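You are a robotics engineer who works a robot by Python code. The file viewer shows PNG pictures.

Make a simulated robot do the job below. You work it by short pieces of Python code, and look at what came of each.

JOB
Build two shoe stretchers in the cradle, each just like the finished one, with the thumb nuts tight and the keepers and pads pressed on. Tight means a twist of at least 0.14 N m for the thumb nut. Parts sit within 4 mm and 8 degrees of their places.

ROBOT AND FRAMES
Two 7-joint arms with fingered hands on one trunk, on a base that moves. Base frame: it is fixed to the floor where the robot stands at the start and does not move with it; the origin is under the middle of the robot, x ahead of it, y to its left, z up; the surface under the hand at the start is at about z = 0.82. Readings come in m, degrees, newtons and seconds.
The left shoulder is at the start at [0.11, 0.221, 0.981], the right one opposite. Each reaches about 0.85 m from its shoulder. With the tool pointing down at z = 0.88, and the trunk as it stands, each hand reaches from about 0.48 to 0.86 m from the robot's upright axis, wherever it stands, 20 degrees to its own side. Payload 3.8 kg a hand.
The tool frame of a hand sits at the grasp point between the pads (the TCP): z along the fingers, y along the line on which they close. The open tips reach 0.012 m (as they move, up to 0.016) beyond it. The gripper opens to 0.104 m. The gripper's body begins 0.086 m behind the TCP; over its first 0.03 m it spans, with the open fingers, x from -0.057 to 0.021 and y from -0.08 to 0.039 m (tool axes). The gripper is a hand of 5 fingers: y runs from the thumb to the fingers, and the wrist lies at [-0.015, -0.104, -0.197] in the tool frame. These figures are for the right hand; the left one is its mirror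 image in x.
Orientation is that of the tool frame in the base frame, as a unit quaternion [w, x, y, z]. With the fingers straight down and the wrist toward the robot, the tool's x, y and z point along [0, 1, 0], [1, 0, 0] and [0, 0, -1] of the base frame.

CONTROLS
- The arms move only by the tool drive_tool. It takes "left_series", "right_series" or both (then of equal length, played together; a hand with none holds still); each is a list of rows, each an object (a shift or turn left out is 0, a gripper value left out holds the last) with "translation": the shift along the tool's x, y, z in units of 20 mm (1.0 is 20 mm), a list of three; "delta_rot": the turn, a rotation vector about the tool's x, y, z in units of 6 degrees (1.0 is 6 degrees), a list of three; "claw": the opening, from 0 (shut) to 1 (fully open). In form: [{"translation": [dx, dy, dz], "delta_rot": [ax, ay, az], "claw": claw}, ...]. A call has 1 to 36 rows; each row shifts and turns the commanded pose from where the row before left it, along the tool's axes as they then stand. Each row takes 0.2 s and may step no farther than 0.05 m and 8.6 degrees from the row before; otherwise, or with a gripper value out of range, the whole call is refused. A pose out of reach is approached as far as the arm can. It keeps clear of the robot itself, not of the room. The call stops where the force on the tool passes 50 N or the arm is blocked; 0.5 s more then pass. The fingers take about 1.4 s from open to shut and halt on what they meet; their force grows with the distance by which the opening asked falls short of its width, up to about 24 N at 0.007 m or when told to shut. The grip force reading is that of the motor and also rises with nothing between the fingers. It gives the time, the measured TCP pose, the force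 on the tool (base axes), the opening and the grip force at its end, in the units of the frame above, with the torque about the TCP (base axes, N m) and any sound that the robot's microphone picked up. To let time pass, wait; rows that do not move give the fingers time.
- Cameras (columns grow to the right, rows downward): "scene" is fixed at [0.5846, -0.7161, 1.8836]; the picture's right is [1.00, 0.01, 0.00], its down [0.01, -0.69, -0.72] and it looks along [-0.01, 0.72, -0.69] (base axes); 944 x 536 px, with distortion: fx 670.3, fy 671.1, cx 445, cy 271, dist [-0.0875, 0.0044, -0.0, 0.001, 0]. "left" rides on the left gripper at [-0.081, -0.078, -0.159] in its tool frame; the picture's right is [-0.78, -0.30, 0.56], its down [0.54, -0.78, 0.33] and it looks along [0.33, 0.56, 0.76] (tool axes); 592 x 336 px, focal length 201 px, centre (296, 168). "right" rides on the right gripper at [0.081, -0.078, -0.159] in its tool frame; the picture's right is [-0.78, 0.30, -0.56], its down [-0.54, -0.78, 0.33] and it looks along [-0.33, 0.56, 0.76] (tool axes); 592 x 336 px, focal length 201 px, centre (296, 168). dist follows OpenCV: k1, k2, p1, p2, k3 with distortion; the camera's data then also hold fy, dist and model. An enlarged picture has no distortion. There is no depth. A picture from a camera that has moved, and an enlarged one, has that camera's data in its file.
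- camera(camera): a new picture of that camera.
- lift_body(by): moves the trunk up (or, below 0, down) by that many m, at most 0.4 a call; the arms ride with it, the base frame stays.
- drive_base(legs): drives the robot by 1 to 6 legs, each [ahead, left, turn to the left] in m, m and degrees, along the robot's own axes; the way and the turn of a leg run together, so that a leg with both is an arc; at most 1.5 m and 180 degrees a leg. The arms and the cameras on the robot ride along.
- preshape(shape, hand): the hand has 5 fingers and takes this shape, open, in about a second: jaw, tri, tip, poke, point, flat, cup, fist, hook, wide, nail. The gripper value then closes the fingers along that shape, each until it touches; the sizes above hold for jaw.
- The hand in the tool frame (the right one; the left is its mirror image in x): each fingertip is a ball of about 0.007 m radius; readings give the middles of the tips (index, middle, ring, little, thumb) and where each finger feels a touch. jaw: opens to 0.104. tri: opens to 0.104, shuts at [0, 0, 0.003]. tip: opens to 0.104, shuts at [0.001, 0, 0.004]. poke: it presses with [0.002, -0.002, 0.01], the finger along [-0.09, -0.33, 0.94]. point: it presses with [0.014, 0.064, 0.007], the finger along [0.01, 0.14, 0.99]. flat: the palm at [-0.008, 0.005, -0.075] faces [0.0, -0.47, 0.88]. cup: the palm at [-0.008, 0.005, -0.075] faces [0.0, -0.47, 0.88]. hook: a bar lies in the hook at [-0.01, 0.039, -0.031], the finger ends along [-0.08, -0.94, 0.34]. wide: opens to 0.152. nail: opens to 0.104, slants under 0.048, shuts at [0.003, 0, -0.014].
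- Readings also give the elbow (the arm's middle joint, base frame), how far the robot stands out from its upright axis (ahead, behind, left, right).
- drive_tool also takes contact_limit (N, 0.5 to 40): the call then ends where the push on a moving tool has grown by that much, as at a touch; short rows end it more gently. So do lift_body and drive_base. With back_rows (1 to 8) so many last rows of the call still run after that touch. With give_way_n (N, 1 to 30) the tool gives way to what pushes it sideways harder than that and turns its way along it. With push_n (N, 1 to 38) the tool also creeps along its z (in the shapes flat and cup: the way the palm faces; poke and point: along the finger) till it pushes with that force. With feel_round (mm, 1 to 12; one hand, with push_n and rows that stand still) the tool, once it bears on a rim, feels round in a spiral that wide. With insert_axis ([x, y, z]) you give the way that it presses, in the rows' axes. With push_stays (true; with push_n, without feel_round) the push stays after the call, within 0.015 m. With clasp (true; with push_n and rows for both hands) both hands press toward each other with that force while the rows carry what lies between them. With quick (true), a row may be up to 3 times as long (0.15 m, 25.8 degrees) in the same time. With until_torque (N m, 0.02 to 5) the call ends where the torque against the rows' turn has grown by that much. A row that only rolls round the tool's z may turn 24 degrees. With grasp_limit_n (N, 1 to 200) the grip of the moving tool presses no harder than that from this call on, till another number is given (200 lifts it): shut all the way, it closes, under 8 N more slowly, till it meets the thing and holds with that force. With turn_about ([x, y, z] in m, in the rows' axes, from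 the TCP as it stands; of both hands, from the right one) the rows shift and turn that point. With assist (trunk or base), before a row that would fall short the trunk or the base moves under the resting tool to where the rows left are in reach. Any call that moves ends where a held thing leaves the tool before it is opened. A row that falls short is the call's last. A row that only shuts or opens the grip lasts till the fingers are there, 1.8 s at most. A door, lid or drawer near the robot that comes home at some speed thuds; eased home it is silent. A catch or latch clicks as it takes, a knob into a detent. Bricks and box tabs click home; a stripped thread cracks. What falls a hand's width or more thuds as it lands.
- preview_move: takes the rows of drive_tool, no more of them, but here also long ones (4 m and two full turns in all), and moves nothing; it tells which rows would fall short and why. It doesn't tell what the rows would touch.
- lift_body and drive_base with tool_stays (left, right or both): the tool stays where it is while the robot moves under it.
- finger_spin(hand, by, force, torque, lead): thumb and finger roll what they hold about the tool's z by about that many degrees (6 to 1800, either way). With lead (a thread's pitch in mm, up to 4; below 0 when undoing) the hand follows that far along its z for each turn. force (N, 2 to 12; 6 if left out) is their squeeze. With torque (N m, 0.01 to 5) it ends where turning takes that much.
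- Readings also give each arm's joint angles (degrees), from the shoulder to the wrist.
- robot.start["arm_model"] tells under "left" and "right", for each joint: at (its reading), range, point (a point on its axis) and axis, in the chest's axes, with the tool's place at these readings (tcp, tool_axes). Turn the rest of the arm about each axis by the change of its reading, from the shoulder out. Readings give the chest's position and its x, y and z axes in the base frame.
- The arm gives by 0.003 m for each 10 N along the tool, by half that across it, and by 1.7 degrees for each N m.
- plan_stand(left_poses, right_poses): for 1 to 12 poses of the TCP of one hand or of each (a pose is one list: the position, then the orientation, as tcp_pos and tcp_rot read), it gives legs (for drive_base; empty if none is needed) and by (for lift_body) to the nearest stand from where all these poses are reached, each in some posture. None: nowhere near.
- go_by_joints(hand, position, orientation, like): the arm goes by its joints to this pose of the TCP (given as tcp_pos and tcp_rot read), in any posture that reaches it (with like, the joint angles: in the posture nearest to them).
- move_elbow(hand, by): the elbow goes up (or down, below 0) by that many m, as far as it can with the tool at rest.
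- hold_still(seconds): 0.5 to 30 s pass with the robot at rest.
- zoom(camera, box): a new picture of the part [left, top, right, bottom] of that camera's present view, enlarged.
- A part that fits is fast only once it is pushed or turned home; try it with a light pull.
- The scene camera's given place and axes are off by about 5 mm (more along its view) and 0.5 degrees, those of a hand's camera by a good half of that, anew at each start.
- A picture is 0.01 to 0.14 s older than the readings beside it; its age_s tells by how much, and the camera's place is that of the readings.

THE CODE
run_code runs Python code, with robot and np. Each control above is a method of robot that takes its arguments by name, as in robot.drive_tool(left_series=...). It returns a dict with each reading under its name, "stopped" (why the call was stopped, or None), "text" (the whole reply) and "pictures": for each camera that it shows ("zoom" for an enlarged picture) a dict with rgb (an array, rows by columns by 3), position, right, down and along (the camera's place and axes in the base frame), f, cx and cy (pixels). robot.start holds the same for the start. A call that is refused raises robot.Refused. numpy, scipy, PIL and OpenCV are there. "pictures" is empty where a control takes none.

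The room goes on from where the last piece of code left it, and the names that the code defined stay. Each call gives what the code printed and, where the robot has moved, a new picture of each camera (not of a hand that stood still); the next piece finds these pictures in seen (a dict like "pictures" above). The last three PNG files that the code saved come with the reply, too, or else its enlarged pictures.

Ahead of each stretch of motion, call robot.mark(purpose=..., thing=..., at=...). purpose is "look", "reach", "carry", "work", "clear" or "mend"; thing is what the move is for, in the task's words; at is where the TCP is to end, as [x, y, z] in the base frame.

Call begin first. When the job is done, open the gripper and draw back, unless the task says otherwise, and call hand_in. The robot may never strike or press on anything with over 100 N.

Request:
begin()

```text
The code runs in /workdir/runs/start0.
clock: 0.0
left_tcp_pos: [0.3208, 0.4001, 1.0615]
left_tcp_rot: [0.0, 0.707, 0.707, 0.0]
left_force: [0.1, 0.2, -0.1]
left_moment: [-0.01, 0.0, 0.0]
left_gripper_width: 0.1038
left_grasp_force: 0.0
left_shape: jaw
left_fingertips: [[-0.0058, 0.0578, 0.003], [0.0099, 0.0584, 0.0043], [0.0282, 0.0605, 0.0002], [0.0429, 0.0569, -0.0186], [0.0001, -0.0594, 0.0019]]
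left_joint angles: [-29.1, 79.7, 116.3, 121.5, 106.0, -115.2, 24.7]
left_elbow: [0.0827, 0.5122, 0.9732]
right_tcp_pos: [0.4698, -0.0128, 1.1355]
right_tcp_rot: [0.0, 0.707, 0.707, 0.0]
right_force: [0.7, -0.6, 0.4]
right_moment: [0.0, -0.03, -0.02]
right_gripper_width: 0.1037
right_grasp_force: 0.1
right_shape: jaw
right_fingertips: [[0.006, 0.0588, 0.0035], [-0.0111, 0.0589, 0.0043], [-0.0283, 0.0587, -0.0002], [-0.0423, 0.0567, -0.0192], [0.0005, -0.0586, 0.0023]]
right_joint angles: [143.1, 20.0, -63.3, 91.4, -94.1, 115.1, -110.6]
right_elbow: [0.3418, -0.2964, 1.1446]
trunk travel left (down, up): [-0.084, 0.372]
robot x, y, heading: [0.0005, 0.0006, -0.1]
stands out: [0.546, 0.316, 0.578, 0.37]
chest position: [0.0728, -0.0001, 0.9941]
chest axes: [[0.9357, 0.0, -0.3528], [0.0, 1.0, -0.0001], [0.3528, 0.0001, 0.9357]]
at 0 s; pictures: scene, right, left
```

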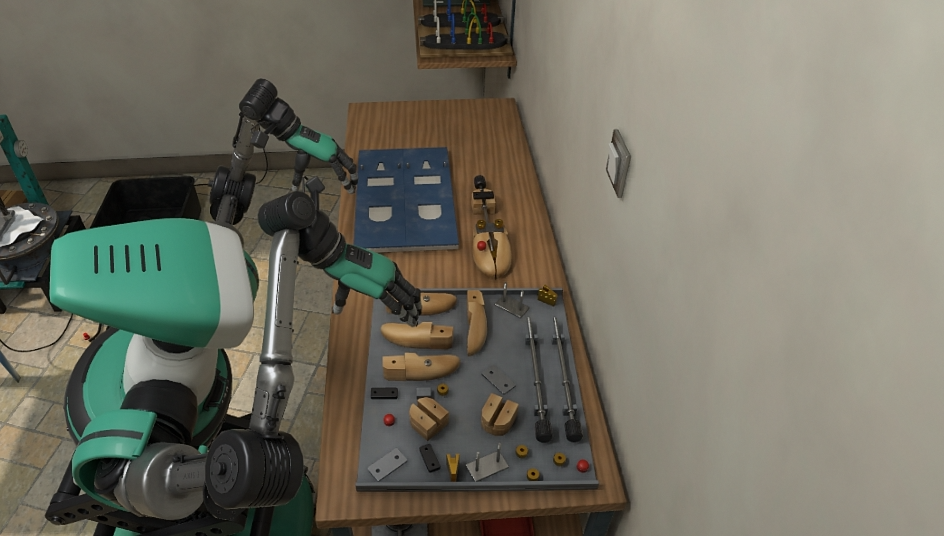

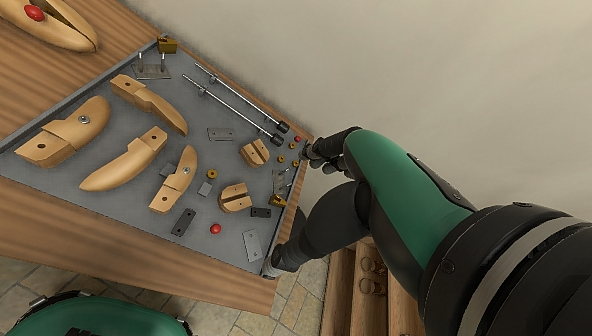

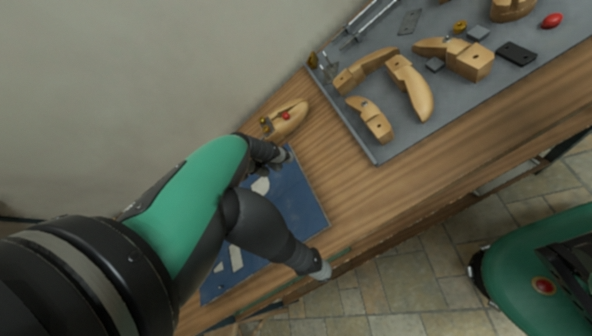

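```python
from PIL import Image
import json
print(robot.start.keys())
for k,v in robot.start['pictures'].items():
    print(k,{a:(b if a!='rgb' else b.shape) for a,b in v.items()})
r=robot.zoom(camera='scene',box=[440,165,550,285])
print(r['text'])
z=r['pictures']['zoom']; print({a:(b if a!='rgb' else b.shape) for a,b in z.items()})
Image.fromarray(z['rgb']).save('a.png')
r=robot.zoom(camera='scene',box=[345,135,470,260]); Image.fromarray(r['pictures']['zoom']['rgb']).save('b.png')
r=robot.zoom(camera='scene',box=[350,275,610,495]); Image.fromarray(r['pictures']['zoom']['rgb']).save('c.png')
print(robot.start['arm_model'])
```

```text
dict_keys(['stopped', 'text', 'clock', 'left_tcp_pos', 'left_tcp_rot', 'left_force', 'left_moment', 'left_gripper_width', 'left_grasp_force', 'left_shape', 'left_fingertips', 'left_joint angles', 'left_elbow', 'right_tcp_pos', 'right_tcp_rot', 'right_force', 'right_moment', 'right_gripper_width', 'right_grasp_force', 'right_shape', 'right_fingertips', 'right_joint angles', 'right_elbow', 'trunk travel left (down, up)', 'robot x, y, heading', 'stands out', 'chest position', 'chest axes', 'pictures', 'arm_model'])
scene {'position': array([ 0.5846, -0.7161,  1.8836]), 'right': array([0.9999, 0.0138, 0.    ]), 'down': array([ 0.0096, -0.6922, -0.7217]), 'along': array([-0.01  ,  0.7216, -0.6922]), 'f': 670.3, 'cx': 445.0, 'cy': 271.0, 'fy': 671.1, 'dist': array([-0.0875,  0.0044, -0.    ,  0.001 ,  0.    ]), 'model': 'radial', 'age_s': 0.062, 'rgb': (536, 944, 3)}
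right {'position': array([0.3928, 0.0676, 1.2959]), 'right': array([ 0.2963, -0.7769,  0.5556]), 'down': array([-0.7763, -0.5348, -0.3336]), 'along': array([ 0.5563, -0.3324, -0.7615]), 'f': 200.6, 'cx': 296.0, 'cy': 168.0, 'age_s': 0.022, 'rgb': (336, 592, 3)}
left {'position': array([0.241 , 0.3207, 1.2207]), 'right': array([-0.2951, -0.7755, -0.5581]), 'down': array([-0.7761,  0.5352, -0.3334]), 'along': array([ 0.5573,  0.3347, -0.7599]), 'f': 200.6, 'cx': 296.0, 'cy': 168.0, 'age_s': 0.041, 'rgb': (336, 592, 3)}
4.45 times; it has an f, cx and cy of its own
{'position': array([ 0.5846, -0.7161,  1.8836]), 'right': array([0.9999, 0.0138, 0.    ]), 'down': array([ 0.0096, -0.6922, -0.7217]), 'along': array([-0.01  ,  0.7216, -0.6922]), 'f': 2985.0, 'cx': 248.3, 'cy': 473.3, 'age_s': 0.062, 'rgb': (536, 944, 3)}
{'left': {'at': [-29.08, 79.73, 116.29, 121.55, 105.98, -115.17, 24.71], 'range': [[-66.0, 170.0], [-23.0, 147.0], [-147.0, 147.0], [2.0, 144.0], [-164.0, 164.0], [-115.0, 115.0], [-172.0, 172.0]], 'point': [[0.0396, 0.152, 0.0002], [0.0396, 0.221, 0.0002], [0.032, 0.3072, -0.0135], [0.0155, 0.5131, -0.0161], [0.0225, 0.5006, 0.092], [0.0404, 0.4162, 0.2976], [0.0869, 0.4162, 0.2682]], 'axis': [[0.0, -1.0, -0.0001], [0.8741, 0.0001, -0.4858], [0.0867, -0.984, 0.1558], [0.9954, 0.0791, -0.0546], [-0.0806, 0.3786, -0.922], [-0.2238, -0.9083, -0.3534], [-0.8448, 0.0, 0.535]], 'slides': [False, False, False, False, False, False, False], 'tcp': [0.2077, 0.4012, 0.1499], 'tool_axes': [[0.0001, 1.0, 0.0003], [0.9357, -0.0002, 0.3527], [0.3527, 0.0002, -0.9357]]}, 'right': {'at': [143.08, 20.01, -63.35, 91.36, -94.08, 115.12, -110.58], 'range': [[-66.0, 170.0], [-23.0, 147.0], [-147.0, 147.0], [2.0, 144.0], [-164.0, 164.0], [-115.0, 115.0], [-172.0, 172.0]], 'point': [[0.0396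, -0.1522, 0.0002], [0.0396, -0.2212, 0.0001], [0.0891, -0.2512, 0.066], [0.1992, -0.2963, 0.2348], [0.196, -0.2169, 0.3094], [0.154, -0.0278, 0.42], [0.2004, -0.0278, 0.3906]], 'axis': [[0.0, -1.0, -0.0001], [0.7997, 0.0001, -0.6004], [0.5642, -0.3422, 0.7514], [-0.8068, -0.4216, 0.4139], [-0.1885, 0.8476, 0.496], [-0.501, 0.3514, -0.7909], [0.8448, 0.0002, -0.5351]], 'slides': [False, False, False, False, False, False, False], 'tcp': [0.3213, -0.0128, 0.2723], 'tool_axes': [[-0.0002, 1.0, 0.0], [0.9358, 0.0002, 0.3526], [0.3526, 0.0001, -0.9358]]}}
at 0 s; pictures: a.png, b.png, c.png
```

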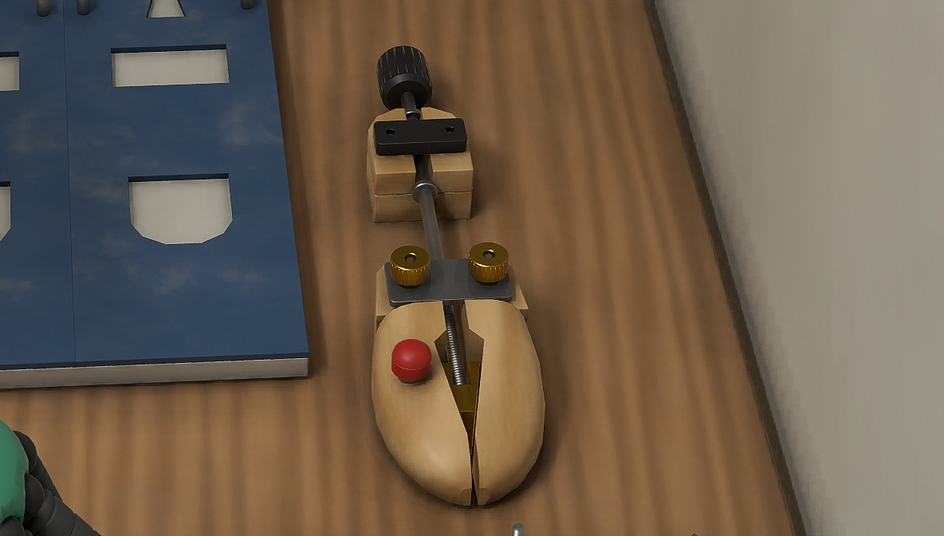

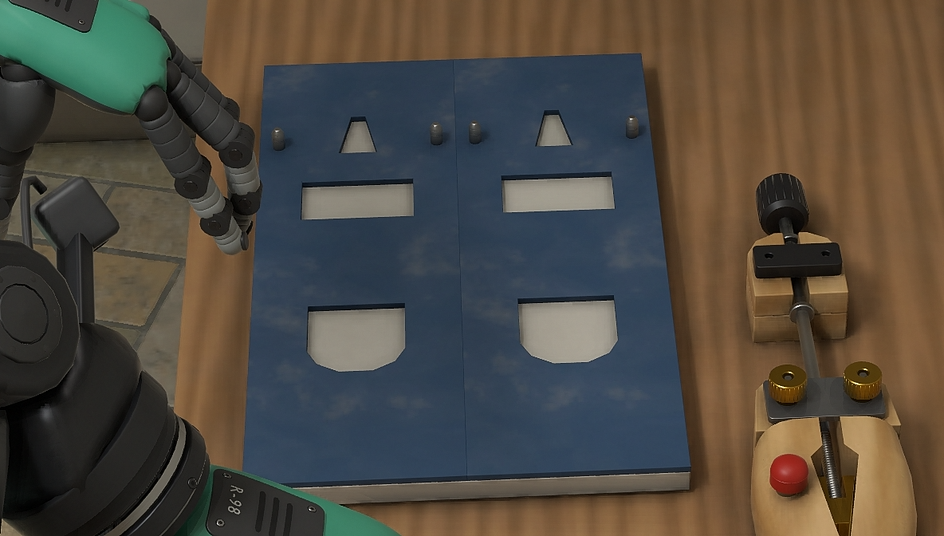

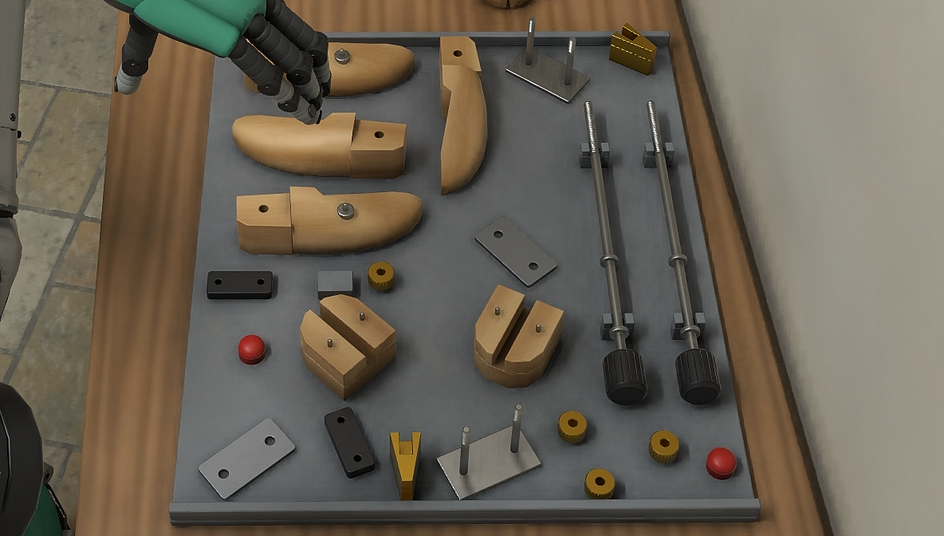

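```python
import cv2
Z={}
def zoom(name,box,cam='scene',up=1):
    r=robot.zoom(camera=cam,box=box); z=r['pictures']['zoom']; Z[name]=z
    im=Image.fromarray(z['rgb'])
    if up!=1: im=im.resize((int(im.width*up),int(im.height*up)),Image.LANCZOS)
    im.save(name+'.png'); print(name,r['text'],z['f'],z['cx'],z['cy'],z['rgb'].shape)
    return z
zoom('fin_toe',[455,210,535,285],up=1.5)
zoom('fin_heel',[450,170,520,230],up=1.5)
zoom('tray_ne',[455,275,585,360],up=1.5)
```

```text
fin_toe 7.14 times; it has an f, cx and cy of its own 4784.7 114.5 435.8 (536, 944, 3)
fin_heel 8.91 times; it has an f, cx and cy of its own 5970.1 114.9 900.7 (536, 944, 3)
tray_ne 6.28 times; it has an f, cx and cy of its own 4208.9 -1.1 -25.2 (536, 944, 3)
at 0 s; pictures: fin_toe.png, fin_heel.png, tray_ne.png
```

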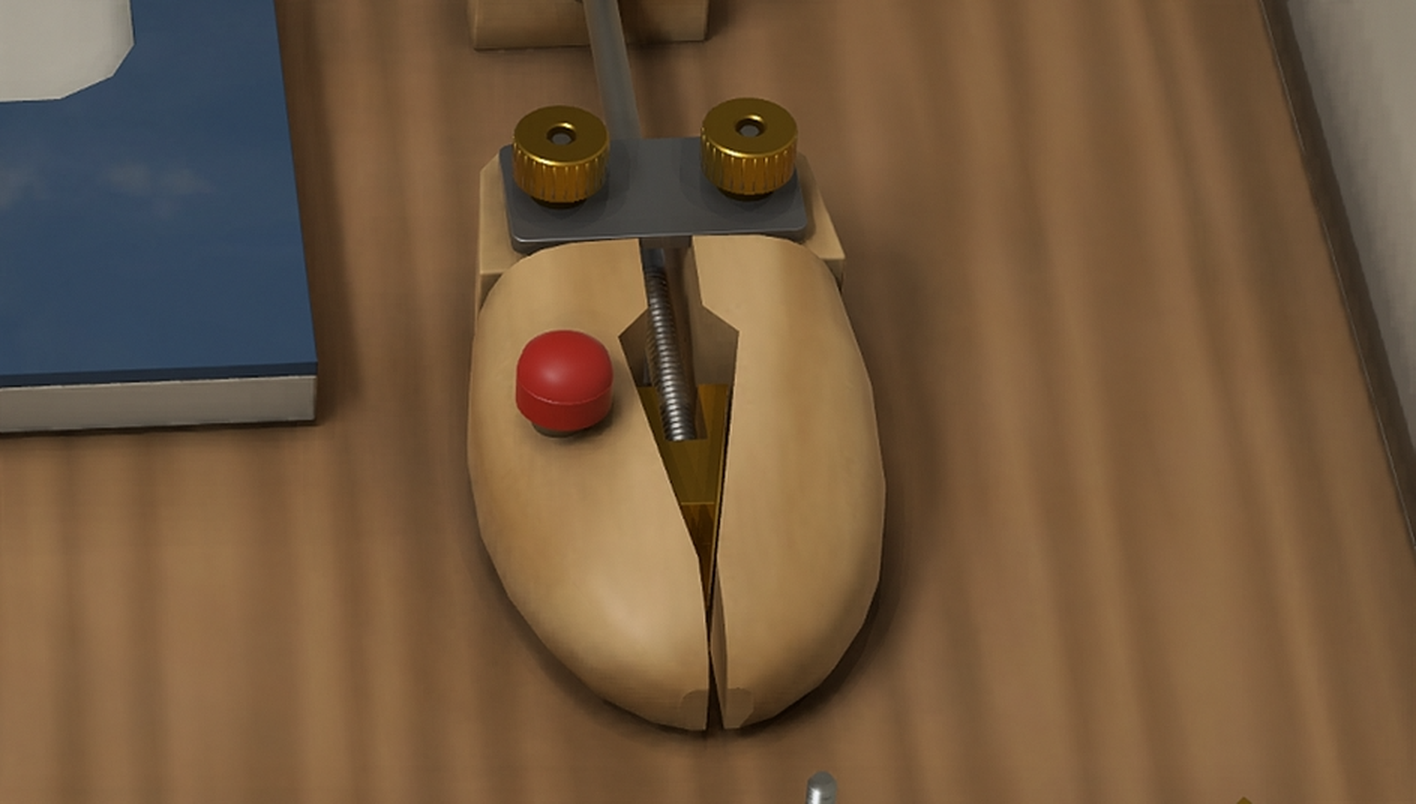

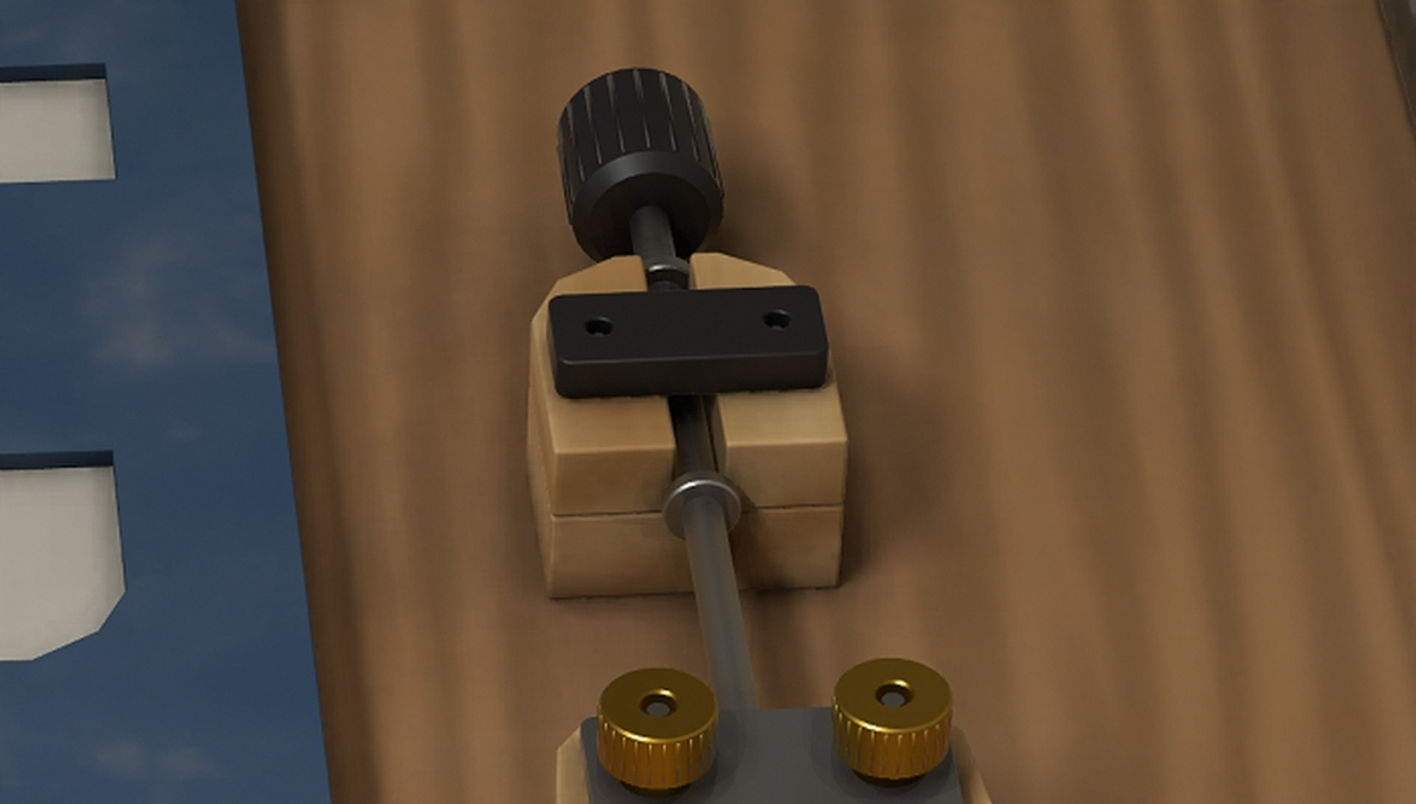

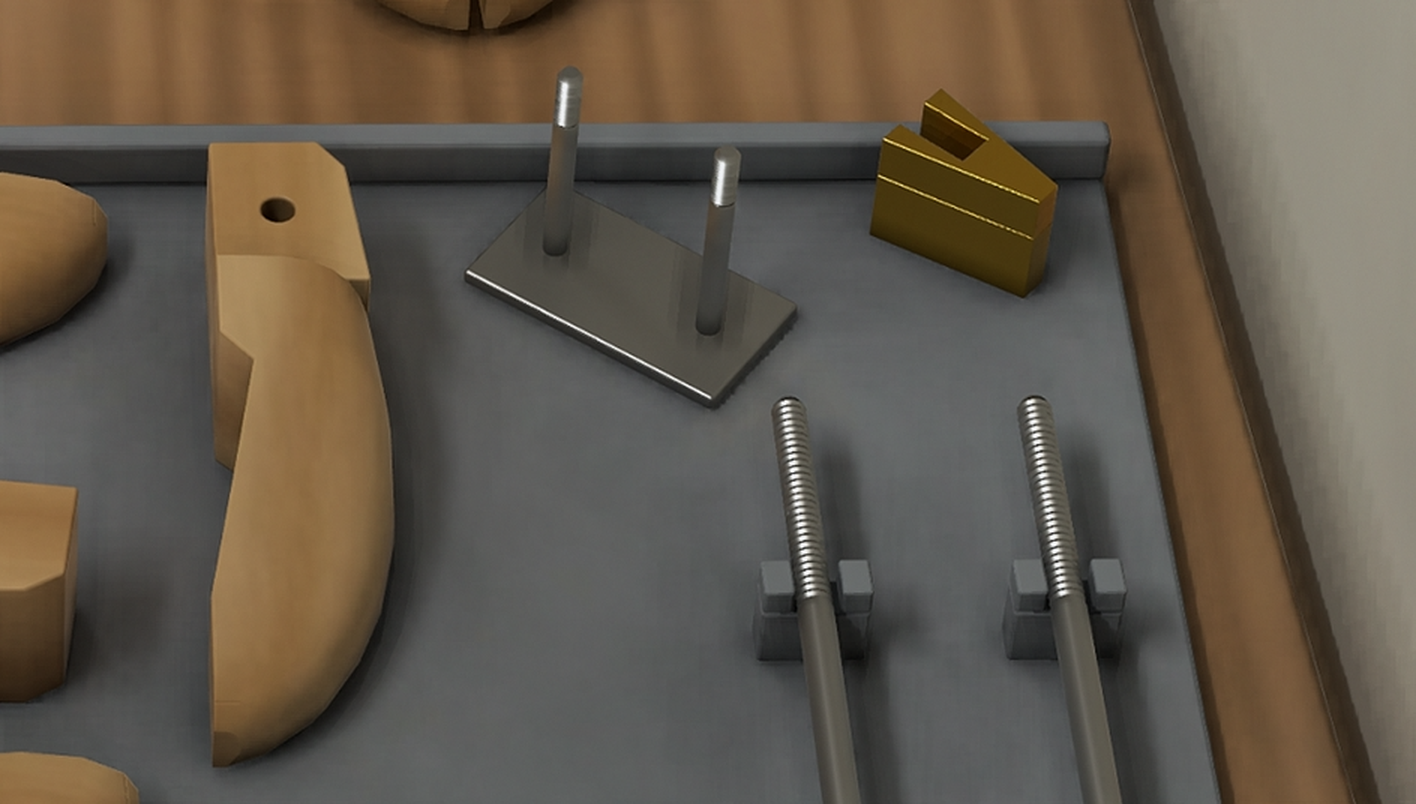

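```python
zoom('tray_nw',[365,285,495,385],up=1.5)
zoom('tray_sw',[355,378,495,490],up=1.5)
zoom('tray_se',[465,378,605,490],up=1.5)
```

```text
tray_nw 5.34 times; it has an f, cx and cy of its own 3579.9 552.4 -74.8 (536, 944, 3)
tray_sw 4.69 times; it has an f, cx and cy of its own 3146.6 567.4 -503.0 (536, 944, 3)
tray_se 4.67 times; it has an f, cx and cy of its own 3131.7 46.3 -500.6 (536, 944, 3)
at 0 s; pictures: tray_nw.png, tray_sw.png, tray_se.png
```

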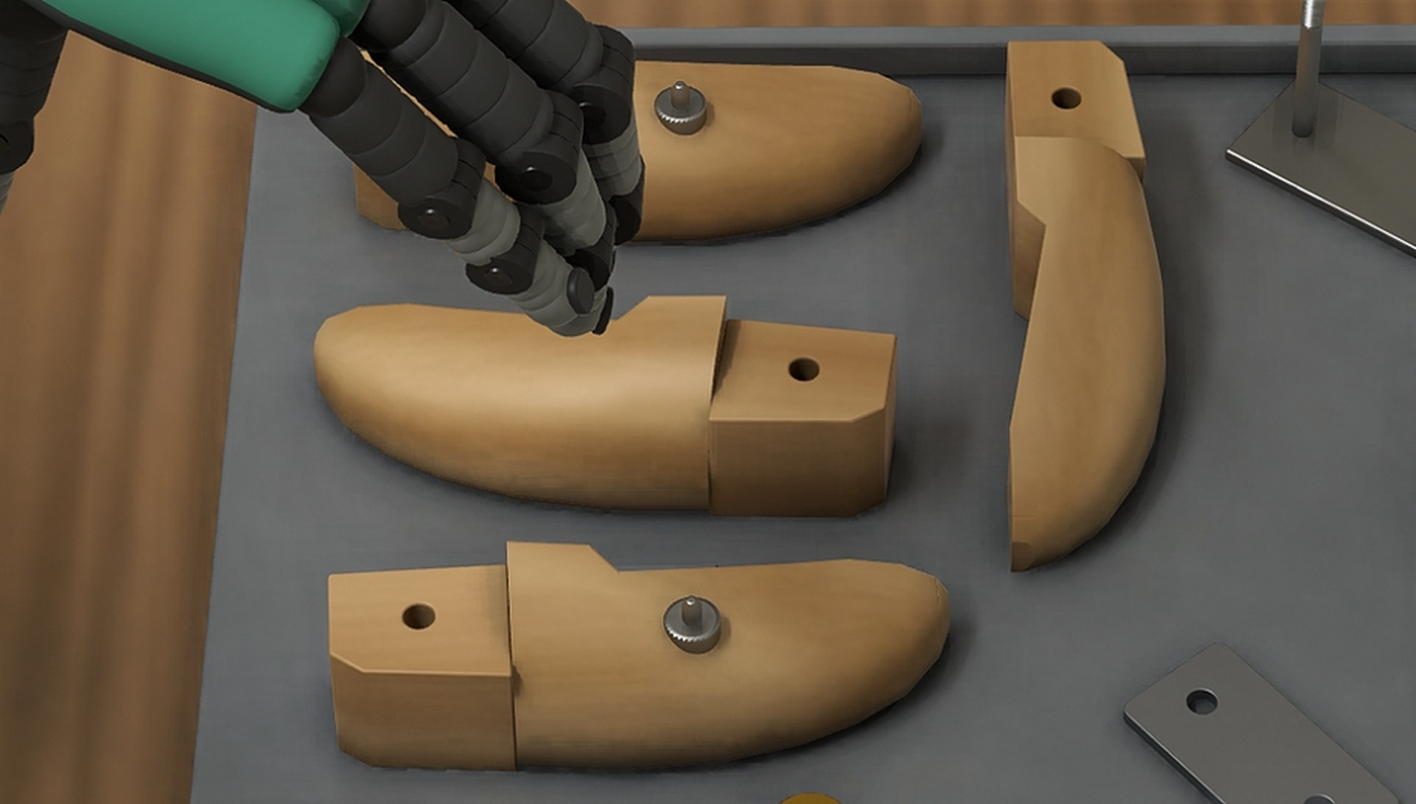

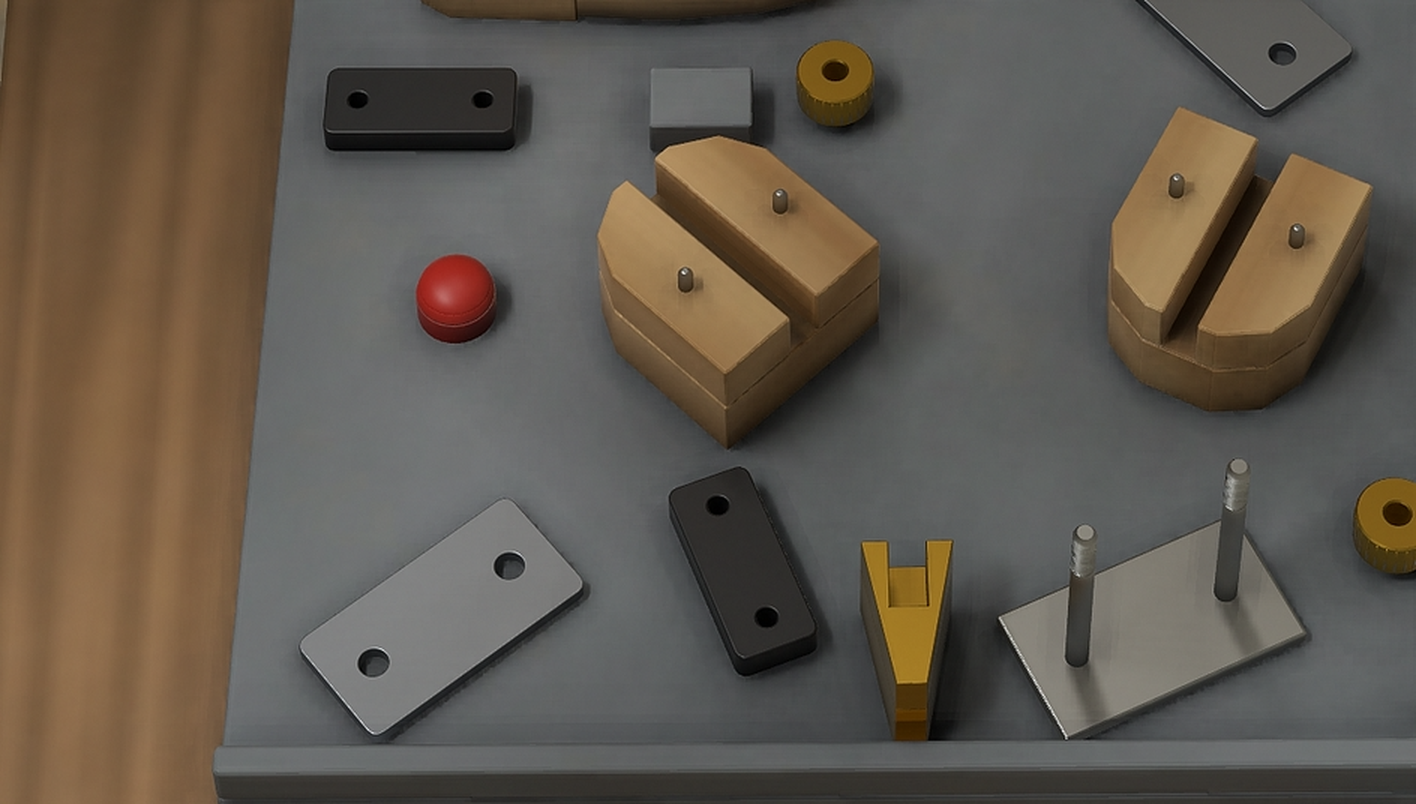

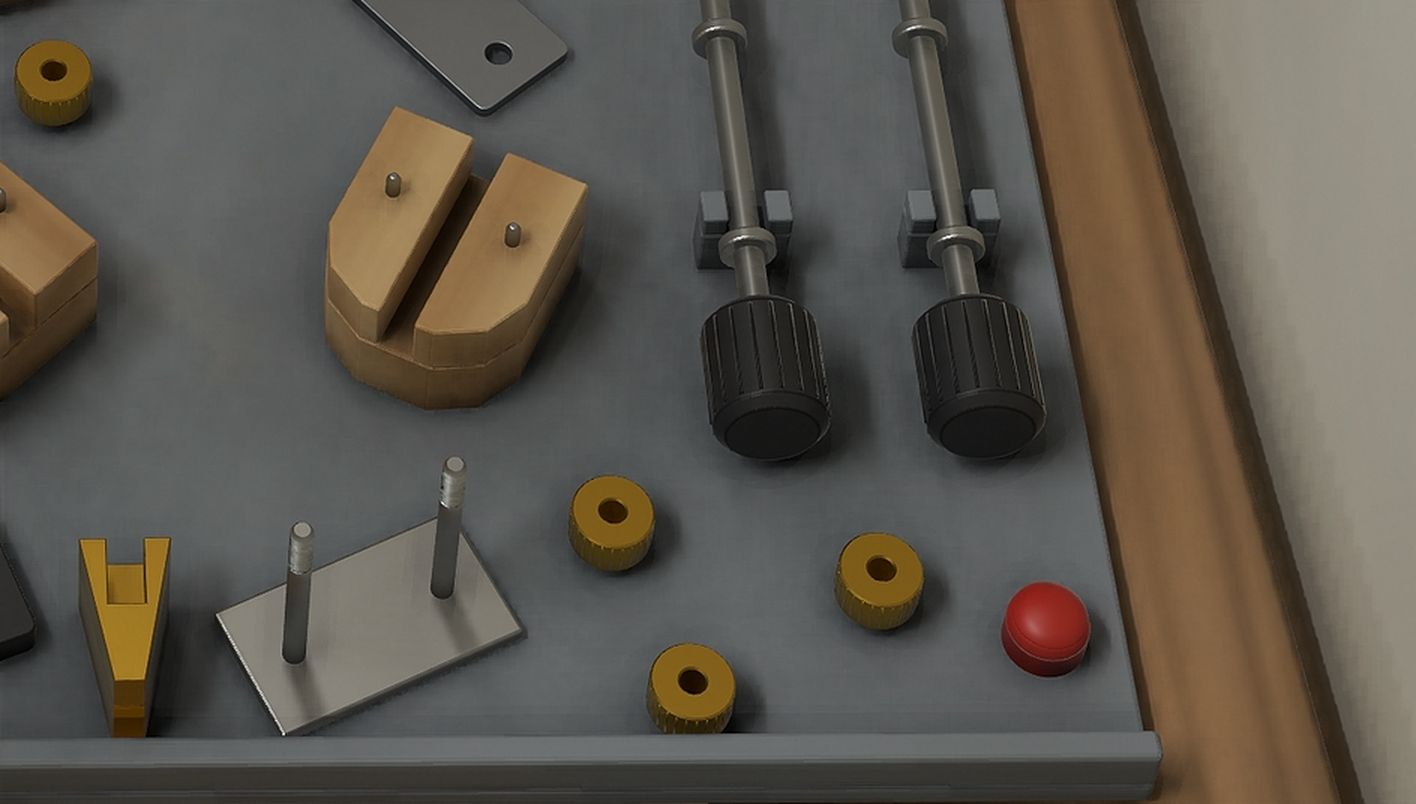

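```python
zoom('r1',[0,20,220,200],cam='right',up=2)
zoom('r2',[130,110,330,280],cam='right',up=2)
zoom('l1',[230,0,520,170],cam='left',up=2)
```

```text
r1 1.87 times; it has an f, cx and cy of its own 374.5 552.5 276.3 (336, 592, 3)
r2 1.98 times; it has an f, cx and cy of its own 396.6 426.4 114.6 (336, 592, 3)
l1 1.98 times; it has an f, cx and cy of its own 396.6 139.9 332.0 (336, 592, 3)
at 0 s; pictures: r1.png, r2.png, l1.png
```

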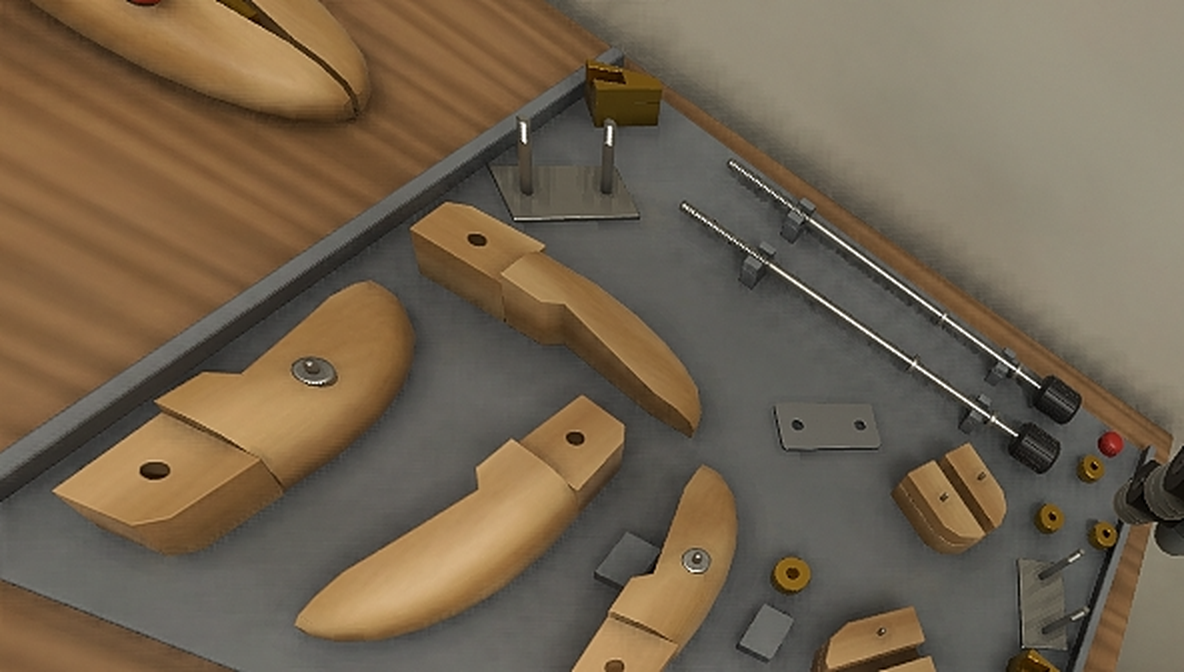

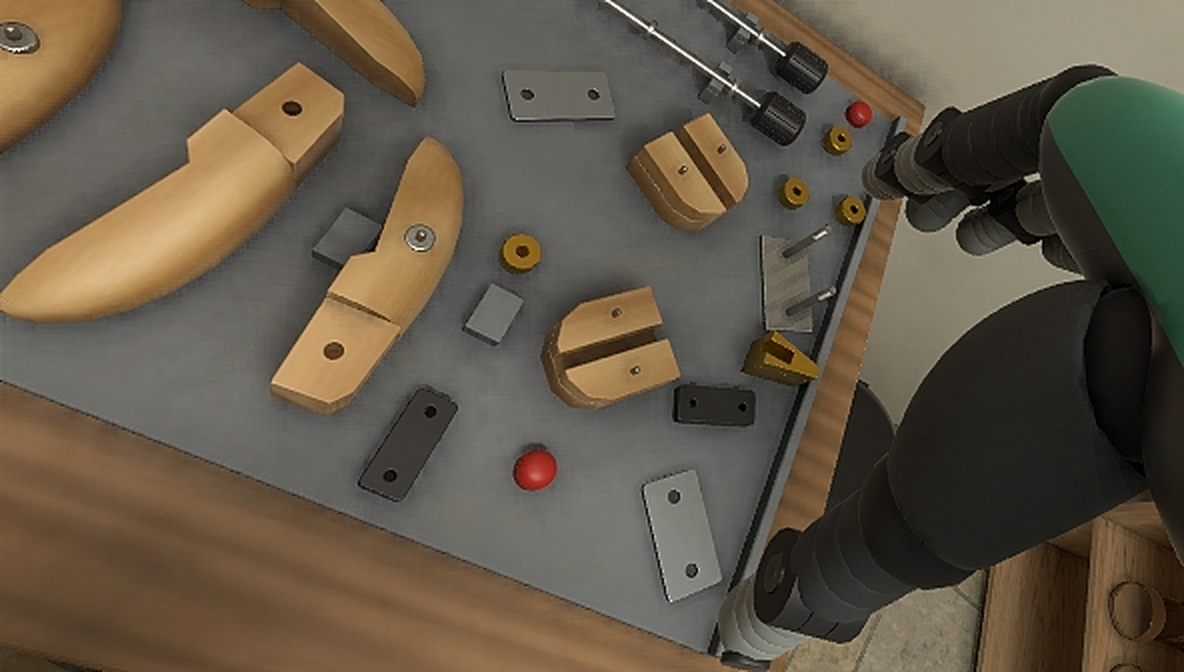

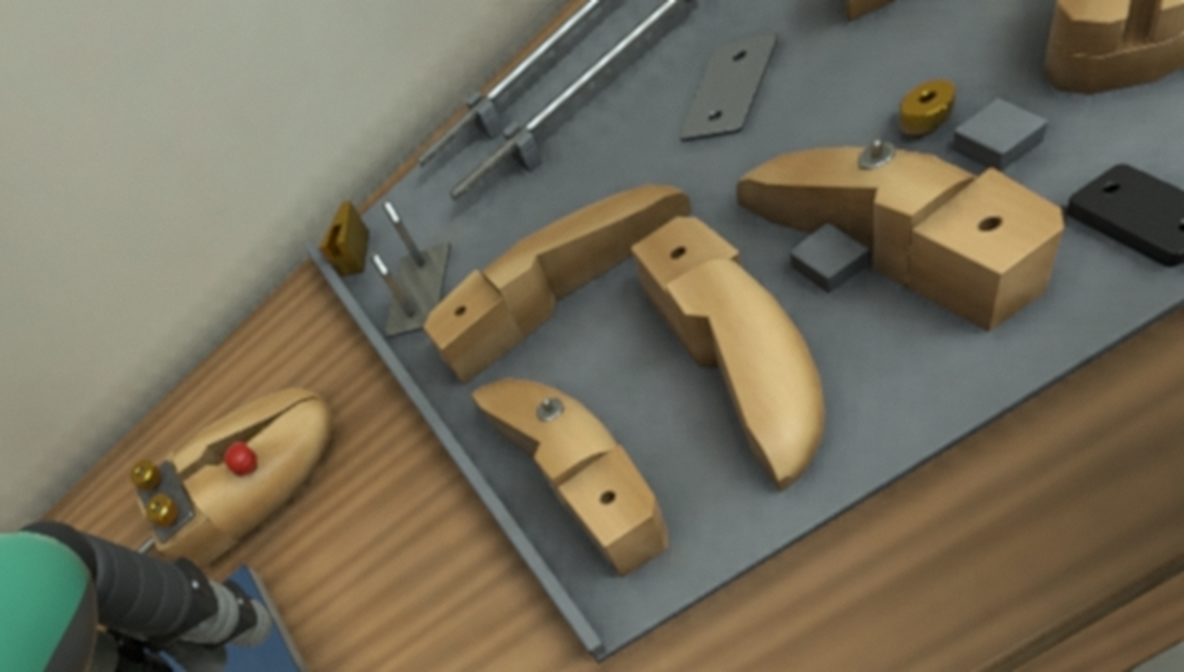

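```python
lib = r'''
import numpy as np, cv2
from PIL import Image, ImageDraw
from scipy.spatial.transform import Rotation as Rot
from scipy.optimize import least_squares
np.set_printoptions(precision=4,suppress=True,linewidth=160)
def camR(c):
    M=np.array([c['right'],c['down'],c['along']],float).T
    u,s,vt=np.linalg.svd(M); return u@vt
def ray(c,px):
    x=(px[0]-c['cx'])/c['f']; y=(px[1]-c['cy'])/c.get('fy',c['f'])
    if 'dist' in c and c['dist'] is not None:
        K=np.eye(3); p=cv2.undistortPoints(np.array([[[x,y]]],float),K,np.array(c['dist'],float))[0,0]; x,y=p
    d=camR(c)@np.array([x,y,1.]); return np.array(c['position'],float),d/np.linalg.norm(d)
def onz(c,px,z):
    o,d=ray(c,px); return o+d*(z-o[2])/d[2]
def proj(c,P):
    P=np.atleast_2d(np.array(P,float)); q=(P-np.array(c['position']))@camR(c)
    x=q[:,0]/q[:,2]; y=q[:,1]/q[:,2]
    if 'dist' in c and c['dist'] is not None:
        k1,k2,p1,p2,k3=c['dist']; r2=x*x+y*y; s=1+k1*r2+k2*r2**2+k3*r2**3
        x,y=x*s+2*p1*x*y+p2*(r2+2*x*x), y*s+p1*(r2+2*y*y)+2*p2*x*y
    return np.c_[c['cx']+c['f']*x,c['cy']+c.get('fy',c['f'])*y]
def tri(obs):
    A=np.zeros((3,3)); b=np.zeros(3); rs=[]
    for c,px in obs:
        o,d=ray(c,px); M=np.eye(3)-np.outer(d,d); A+=M; b+=M@o; rs.append((o,M))
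    P=np.linalg.solve(A,b); return P,[round(float(np.linalg.norm(M@(P-o)))*1000,1) for o,M in rs]
def q2R(q): return Rot.from_quat([q[1],q[2],q[3],q[0]]).as_matrix()
def R2q(R):
    x,y,z,w=Rot.from_matrix(R).as_quat(); return [float(w),float(x),float(y),float(z)]
def Rz(a): return Rot.from_euler('z',a,degrees=True).as_matrix()
R0=np.array([[0,1,0],[1,0,0],[0,0,-1.]]).T
def Rdown(yaw): return Rz(yaw)@R0
'''
open('lib.py','w').write(lib); exec(lib)
def P(name,x,y,up): return (Z[name],((x+0.5)/up-0.5,(y+0.5)/up-0.5))
pts={
'holeA(toe plain N)':[P('tray_ne',277,209,1.5),P('r1',477,239,2),P('l1',460,311,2)],
'holeB(toe plain W)':[P('tray_nw',803,369,1.5),P('r1',575,438,2),P('l1',678,252,2)],
'holeC(toe pin S)':[P('tray_nw',418,616,1.5),P('r2',333,350,2),P('l1',990,223,2)],
'holeD':[P('r1',154,469,2),P('l1',607,497,2)],
'strap1a':[P('tray_nw',1201,701,1.5),P('r2',527,94,2),P('l1',715,115,2)],
'strap1b':[P('tray_sw',1282,53,1.5),P('r2',593,94,2),P('l1',739,56,2)],
'strap2a':[P('tray_sw',509,566,1.5),P('r2',674,496,2)],
'strap2b':[P('tray_sw',373,662,1.5),P('r2',691,570,2)],
'keep1a':[P('tray_sw',357,99,1.5),P('r2',390,476,2)],
'keep1b':[P('tray_sw',482,99,1.5),P('r2',430,411,2),P('l1',1110,187,2)],
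'nut1':[P('tray_sw',834,69,1.5),P('r2',522,252,2),P('l1',927,96,2)],
'stud1':[P('tray_ne',569,72,1.5),P('r1',523,120,2),P('l1',377,257,2)],
'stud2':[P('tray_ne',727,152,1.5),P('r1',610,122,2),P('l1',388,204,2)],
}
for k,v in pts.items(): print(k,*tri(v))
S=robot.start['pictures']['scene']
for nm,px in dict(cr_sw=(355,247),cr_se=(458,244),cr_ne=(447,147),cr_nw=(359,150),tsw=(357,487),tse=(598,485),tne=(567,289),fin_toe=(496,279),tab_sw=(316,523),tab_nw=(349,102),tab_ne=(514,98),tab_se=(627,505)).items():
    print(nm,onz(S,px,0.83))
```

```text
holeA(toe plain N) [0.6395 0.2794 0.8639] [10.1, 5.0, 5.1]
holeB(toe plain W) [0.5718 0.182  0.8627] [8.8, 4.5, 4.3]
holeC(toe pin S) [0.48   0.1004 0.861 ] [7.3, 4.0, 3.5]
holeD [0.4732 0.2829 0.8648] [0.1, 0.1]
strap1a [0.6712 0.104  0.8307] [9.3, 4.6, 4.7]
strap1b [0.6984 0.0723 0.8308] [9.2, 4.7, 4.5]
strap2a [ 0.4951 -0.0916  0.8274] [5.1, 5.1]
strap2b [ 0.4631 -0.119   0.8274] [4.7, 4.7]
keep1a [0.4441 0.0486 0.8289] [4.7, 4.7]
keep1b [0.48   0.0491 0.8325] [7.2, 3.6, 3.7]
nut1 [0.5755 0.0552 0.8414] [7.8, 3.7, 4.1]
stud1 [0.7037 0.3003 0.887 ] [9.1, 5.3, 4.0]
stud2 [0.7378 0.2758 0.8877] [9.8, 5.8, 4.1]
cr_sw [0.3556 0.4611 0.83  ]
cr_se [0.5989 0.475  0.83  ]
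cr_ne [0.568  0.8873 0.83  ]
cr_nw [0.3207 0.8698 0.83  ]
tsw [ 0.4258 -0.1541  0.83  ]
tse [ 0.8399 -0.1456  0.83  ]
tne [0.8403 0.3284 0.83  ]
fin_toe [0.6842 0.3579 0.83  ]
tab_sw [ 0.3645 -0.2211  0.83  ]
tab_nw [0.2601 1.1368 0.83  ]
tab_ne [0.7746 1.1673 0.83  ]
tab_se [ 0.8839 -0.1828  0.83  ]
at 0 s; pictures: none, as the robot has not moved
```

```python
lib2=r'''
class Arm:
    def __init__(s,m):
        s.q0=np.radians(m['at']); s.lim=np.radians(m['range']); s.p=np.array(m['point'],float)
        s.a=np.array(m['axis'],float); s.a/=np.linalg.norm(s.a,axis=1)[:,None]
        s.t=np.array(m['tcp'],float); M=np.array(m['tool_axes'],float).T; u,_,vt=np.linalg.svd(M); s.R=u@vt
        s.K=[np.array([[0,-a[2],a[1]],[a[2],0,-a[0]],[-a[1],a[0],0]]) for a in s.a]; s.K2=[k@k for k in s.K]
    def fk(s,q):
        R=np.eye(3); t=np.zeros(3); ax=np.zeros((7,3)); pt=np.zeros((7,3))
        for i in range(7):
            ax[i]=R@s.a[i]; pt[i]=R@s.p[i]+t
            d=q[i]-s.q0[i]; Ri=np.eye(3)+np.sin(d)*s.K[i]+(1-np.cos(d))*s.K2[i]
            t=t+R@(s.p[i]-Ri@s.p[i]); R=R@Ri
        return R@s.t+t,R@s.R,ax,pt
    def ik(s,p,R,q,it=60,margin=np.radians(2)):
        q=np.array(q,float); lo=s.lim[:,0]+margin; hi=s.lim[:,1]-margin; q=np.clip(q,lo,hi)
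        for k in range(it):
            pp,RR,ax,pt=s.fk(q); w=cv2.Rodrigues(R@RR.T)[0].ravel(); e=np.r_[p-pp,0.25*w]
            n=np.linalg.norm(e)
            if n<3e-4: return q,True
            if n>0.1: e*=0.1/n
            J=np.r_[np.cross(ax,pp-pt).T,0.25*ax.T]; free=np.ones(7)
            for _ in range(3):
                Jf=J*free; dq=Jf.T@np.linalg.solve(Jf@Jf.T+2e-4*np.eye(6),e)
                bad=((q<=lo+1e-6)&(dq<0))|((q>=hi-1e-6)&(dq>0))
                if not bad.any(): break
                free[bad]=0
            q=np.clip(q+dq,lo,hi)
        return q,False
'''
open('lib2.py','w').write(lib2); exec(lib2)
AR=Arm(robot.start['arm_model']['right']); AL=Arm(robot.start['arm_model']['left'])
def pose(p,yaw): return [float(v) for v in p]+R2q(Rdown(yaw))
tests={
'both0':[pose([0.81,-0.11,0.85],-20),pose([0.80,0.30,0.85],0),pose([0.45,0.05,0.85],0),pose([0.46,-0.11,0.85],0),pose([0.39,0.78,0.85],4),pose([0.39,0.6,0.85],4),pose([0.52,0.8,0.85],4)],
'both90':[pose([0.81,-0.11,0.85],-20),pose([0.80,0.30,0.85],0),pose([0.45,0.05,0.85],0),pose([0.46,-0.11,0.85],0),pose([0.39,0.78,0.85],94),pose([0.39,0.6,0.85],94),pose([0.52,0.8,0.85],94)],
'toes':[pose([0.81,-0.11,0.85],-20),pose([0.80,0.30,0.85],0),pose([0.5,0.1,0.85],-90),pose([0.64,0.25,0.85],-180),pose([0.57,0.18,0.85],90),pose([0.39,0.78,0.85],4),pose([0.39,0.6,0.85],4),pose([0.52,0.8,0.85],4)],
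}
for k,v in tests.items():
    for h in('right','left'):
        try:
            r=robot.plan_stand(**{h+'_poses':v}); print(k,h,r['text'])
        except Exception as e: print(k,h,e)
```

```text
both0 right legs: [[0.0, 0.3, 0.0], [0.0, 0.0, 60.0]]
by: 0.1
both0 left legs: None
by: None
both90 right legs: [[0.0, 0.3, 0.0], [0.0, 0.0, 60.0]]
by: 0.1
both90 left legs: None
by: None
toes right legs: [[0.0, 0.3, 0.0], [0.0, 0.0, 60.0]]
by: 0.1
toes left legs: None
by: None
at 0 s; pictures: scene
```

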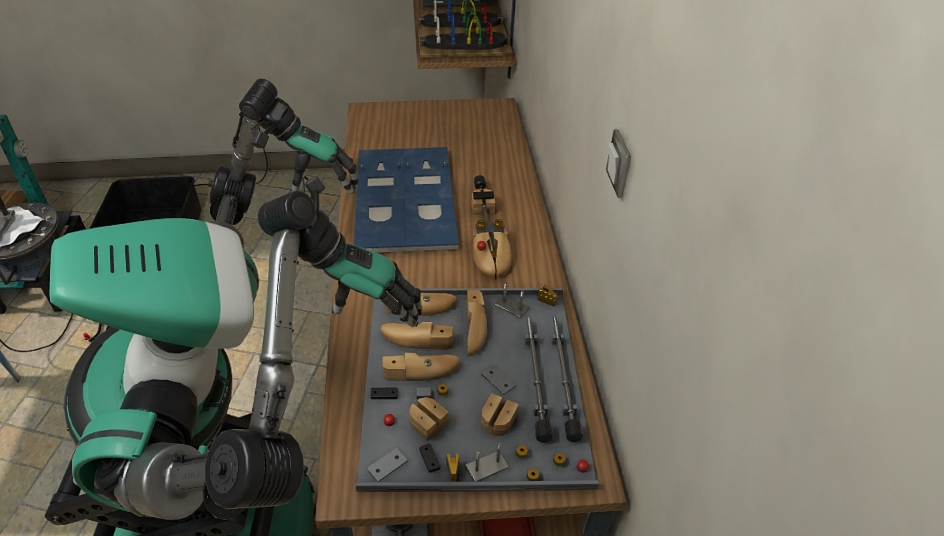

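```python
zoom('base',[0,150,420,536],up=1.5)
zoom('lbase',[200,100,592,336],cam='left',up=2)
zoom('rbase',[0,150,400,336],cam='right',up=2)
```

```text
base 1.31 times; it has an f, cx and cy of its own 880.8 706.8 166.4 (536, 944, 3)
lbase 1.42 times; it has an f, cx and cy of its own 285.7 170.6 96.8 (336, 592, 3)
rbase 1.48 times; it has an f, cx and cy of its own 296.9 438.1 87.4 (336, 592, 3)
at 0 s; pictures: base.png, lbase.png, rbase.png
```

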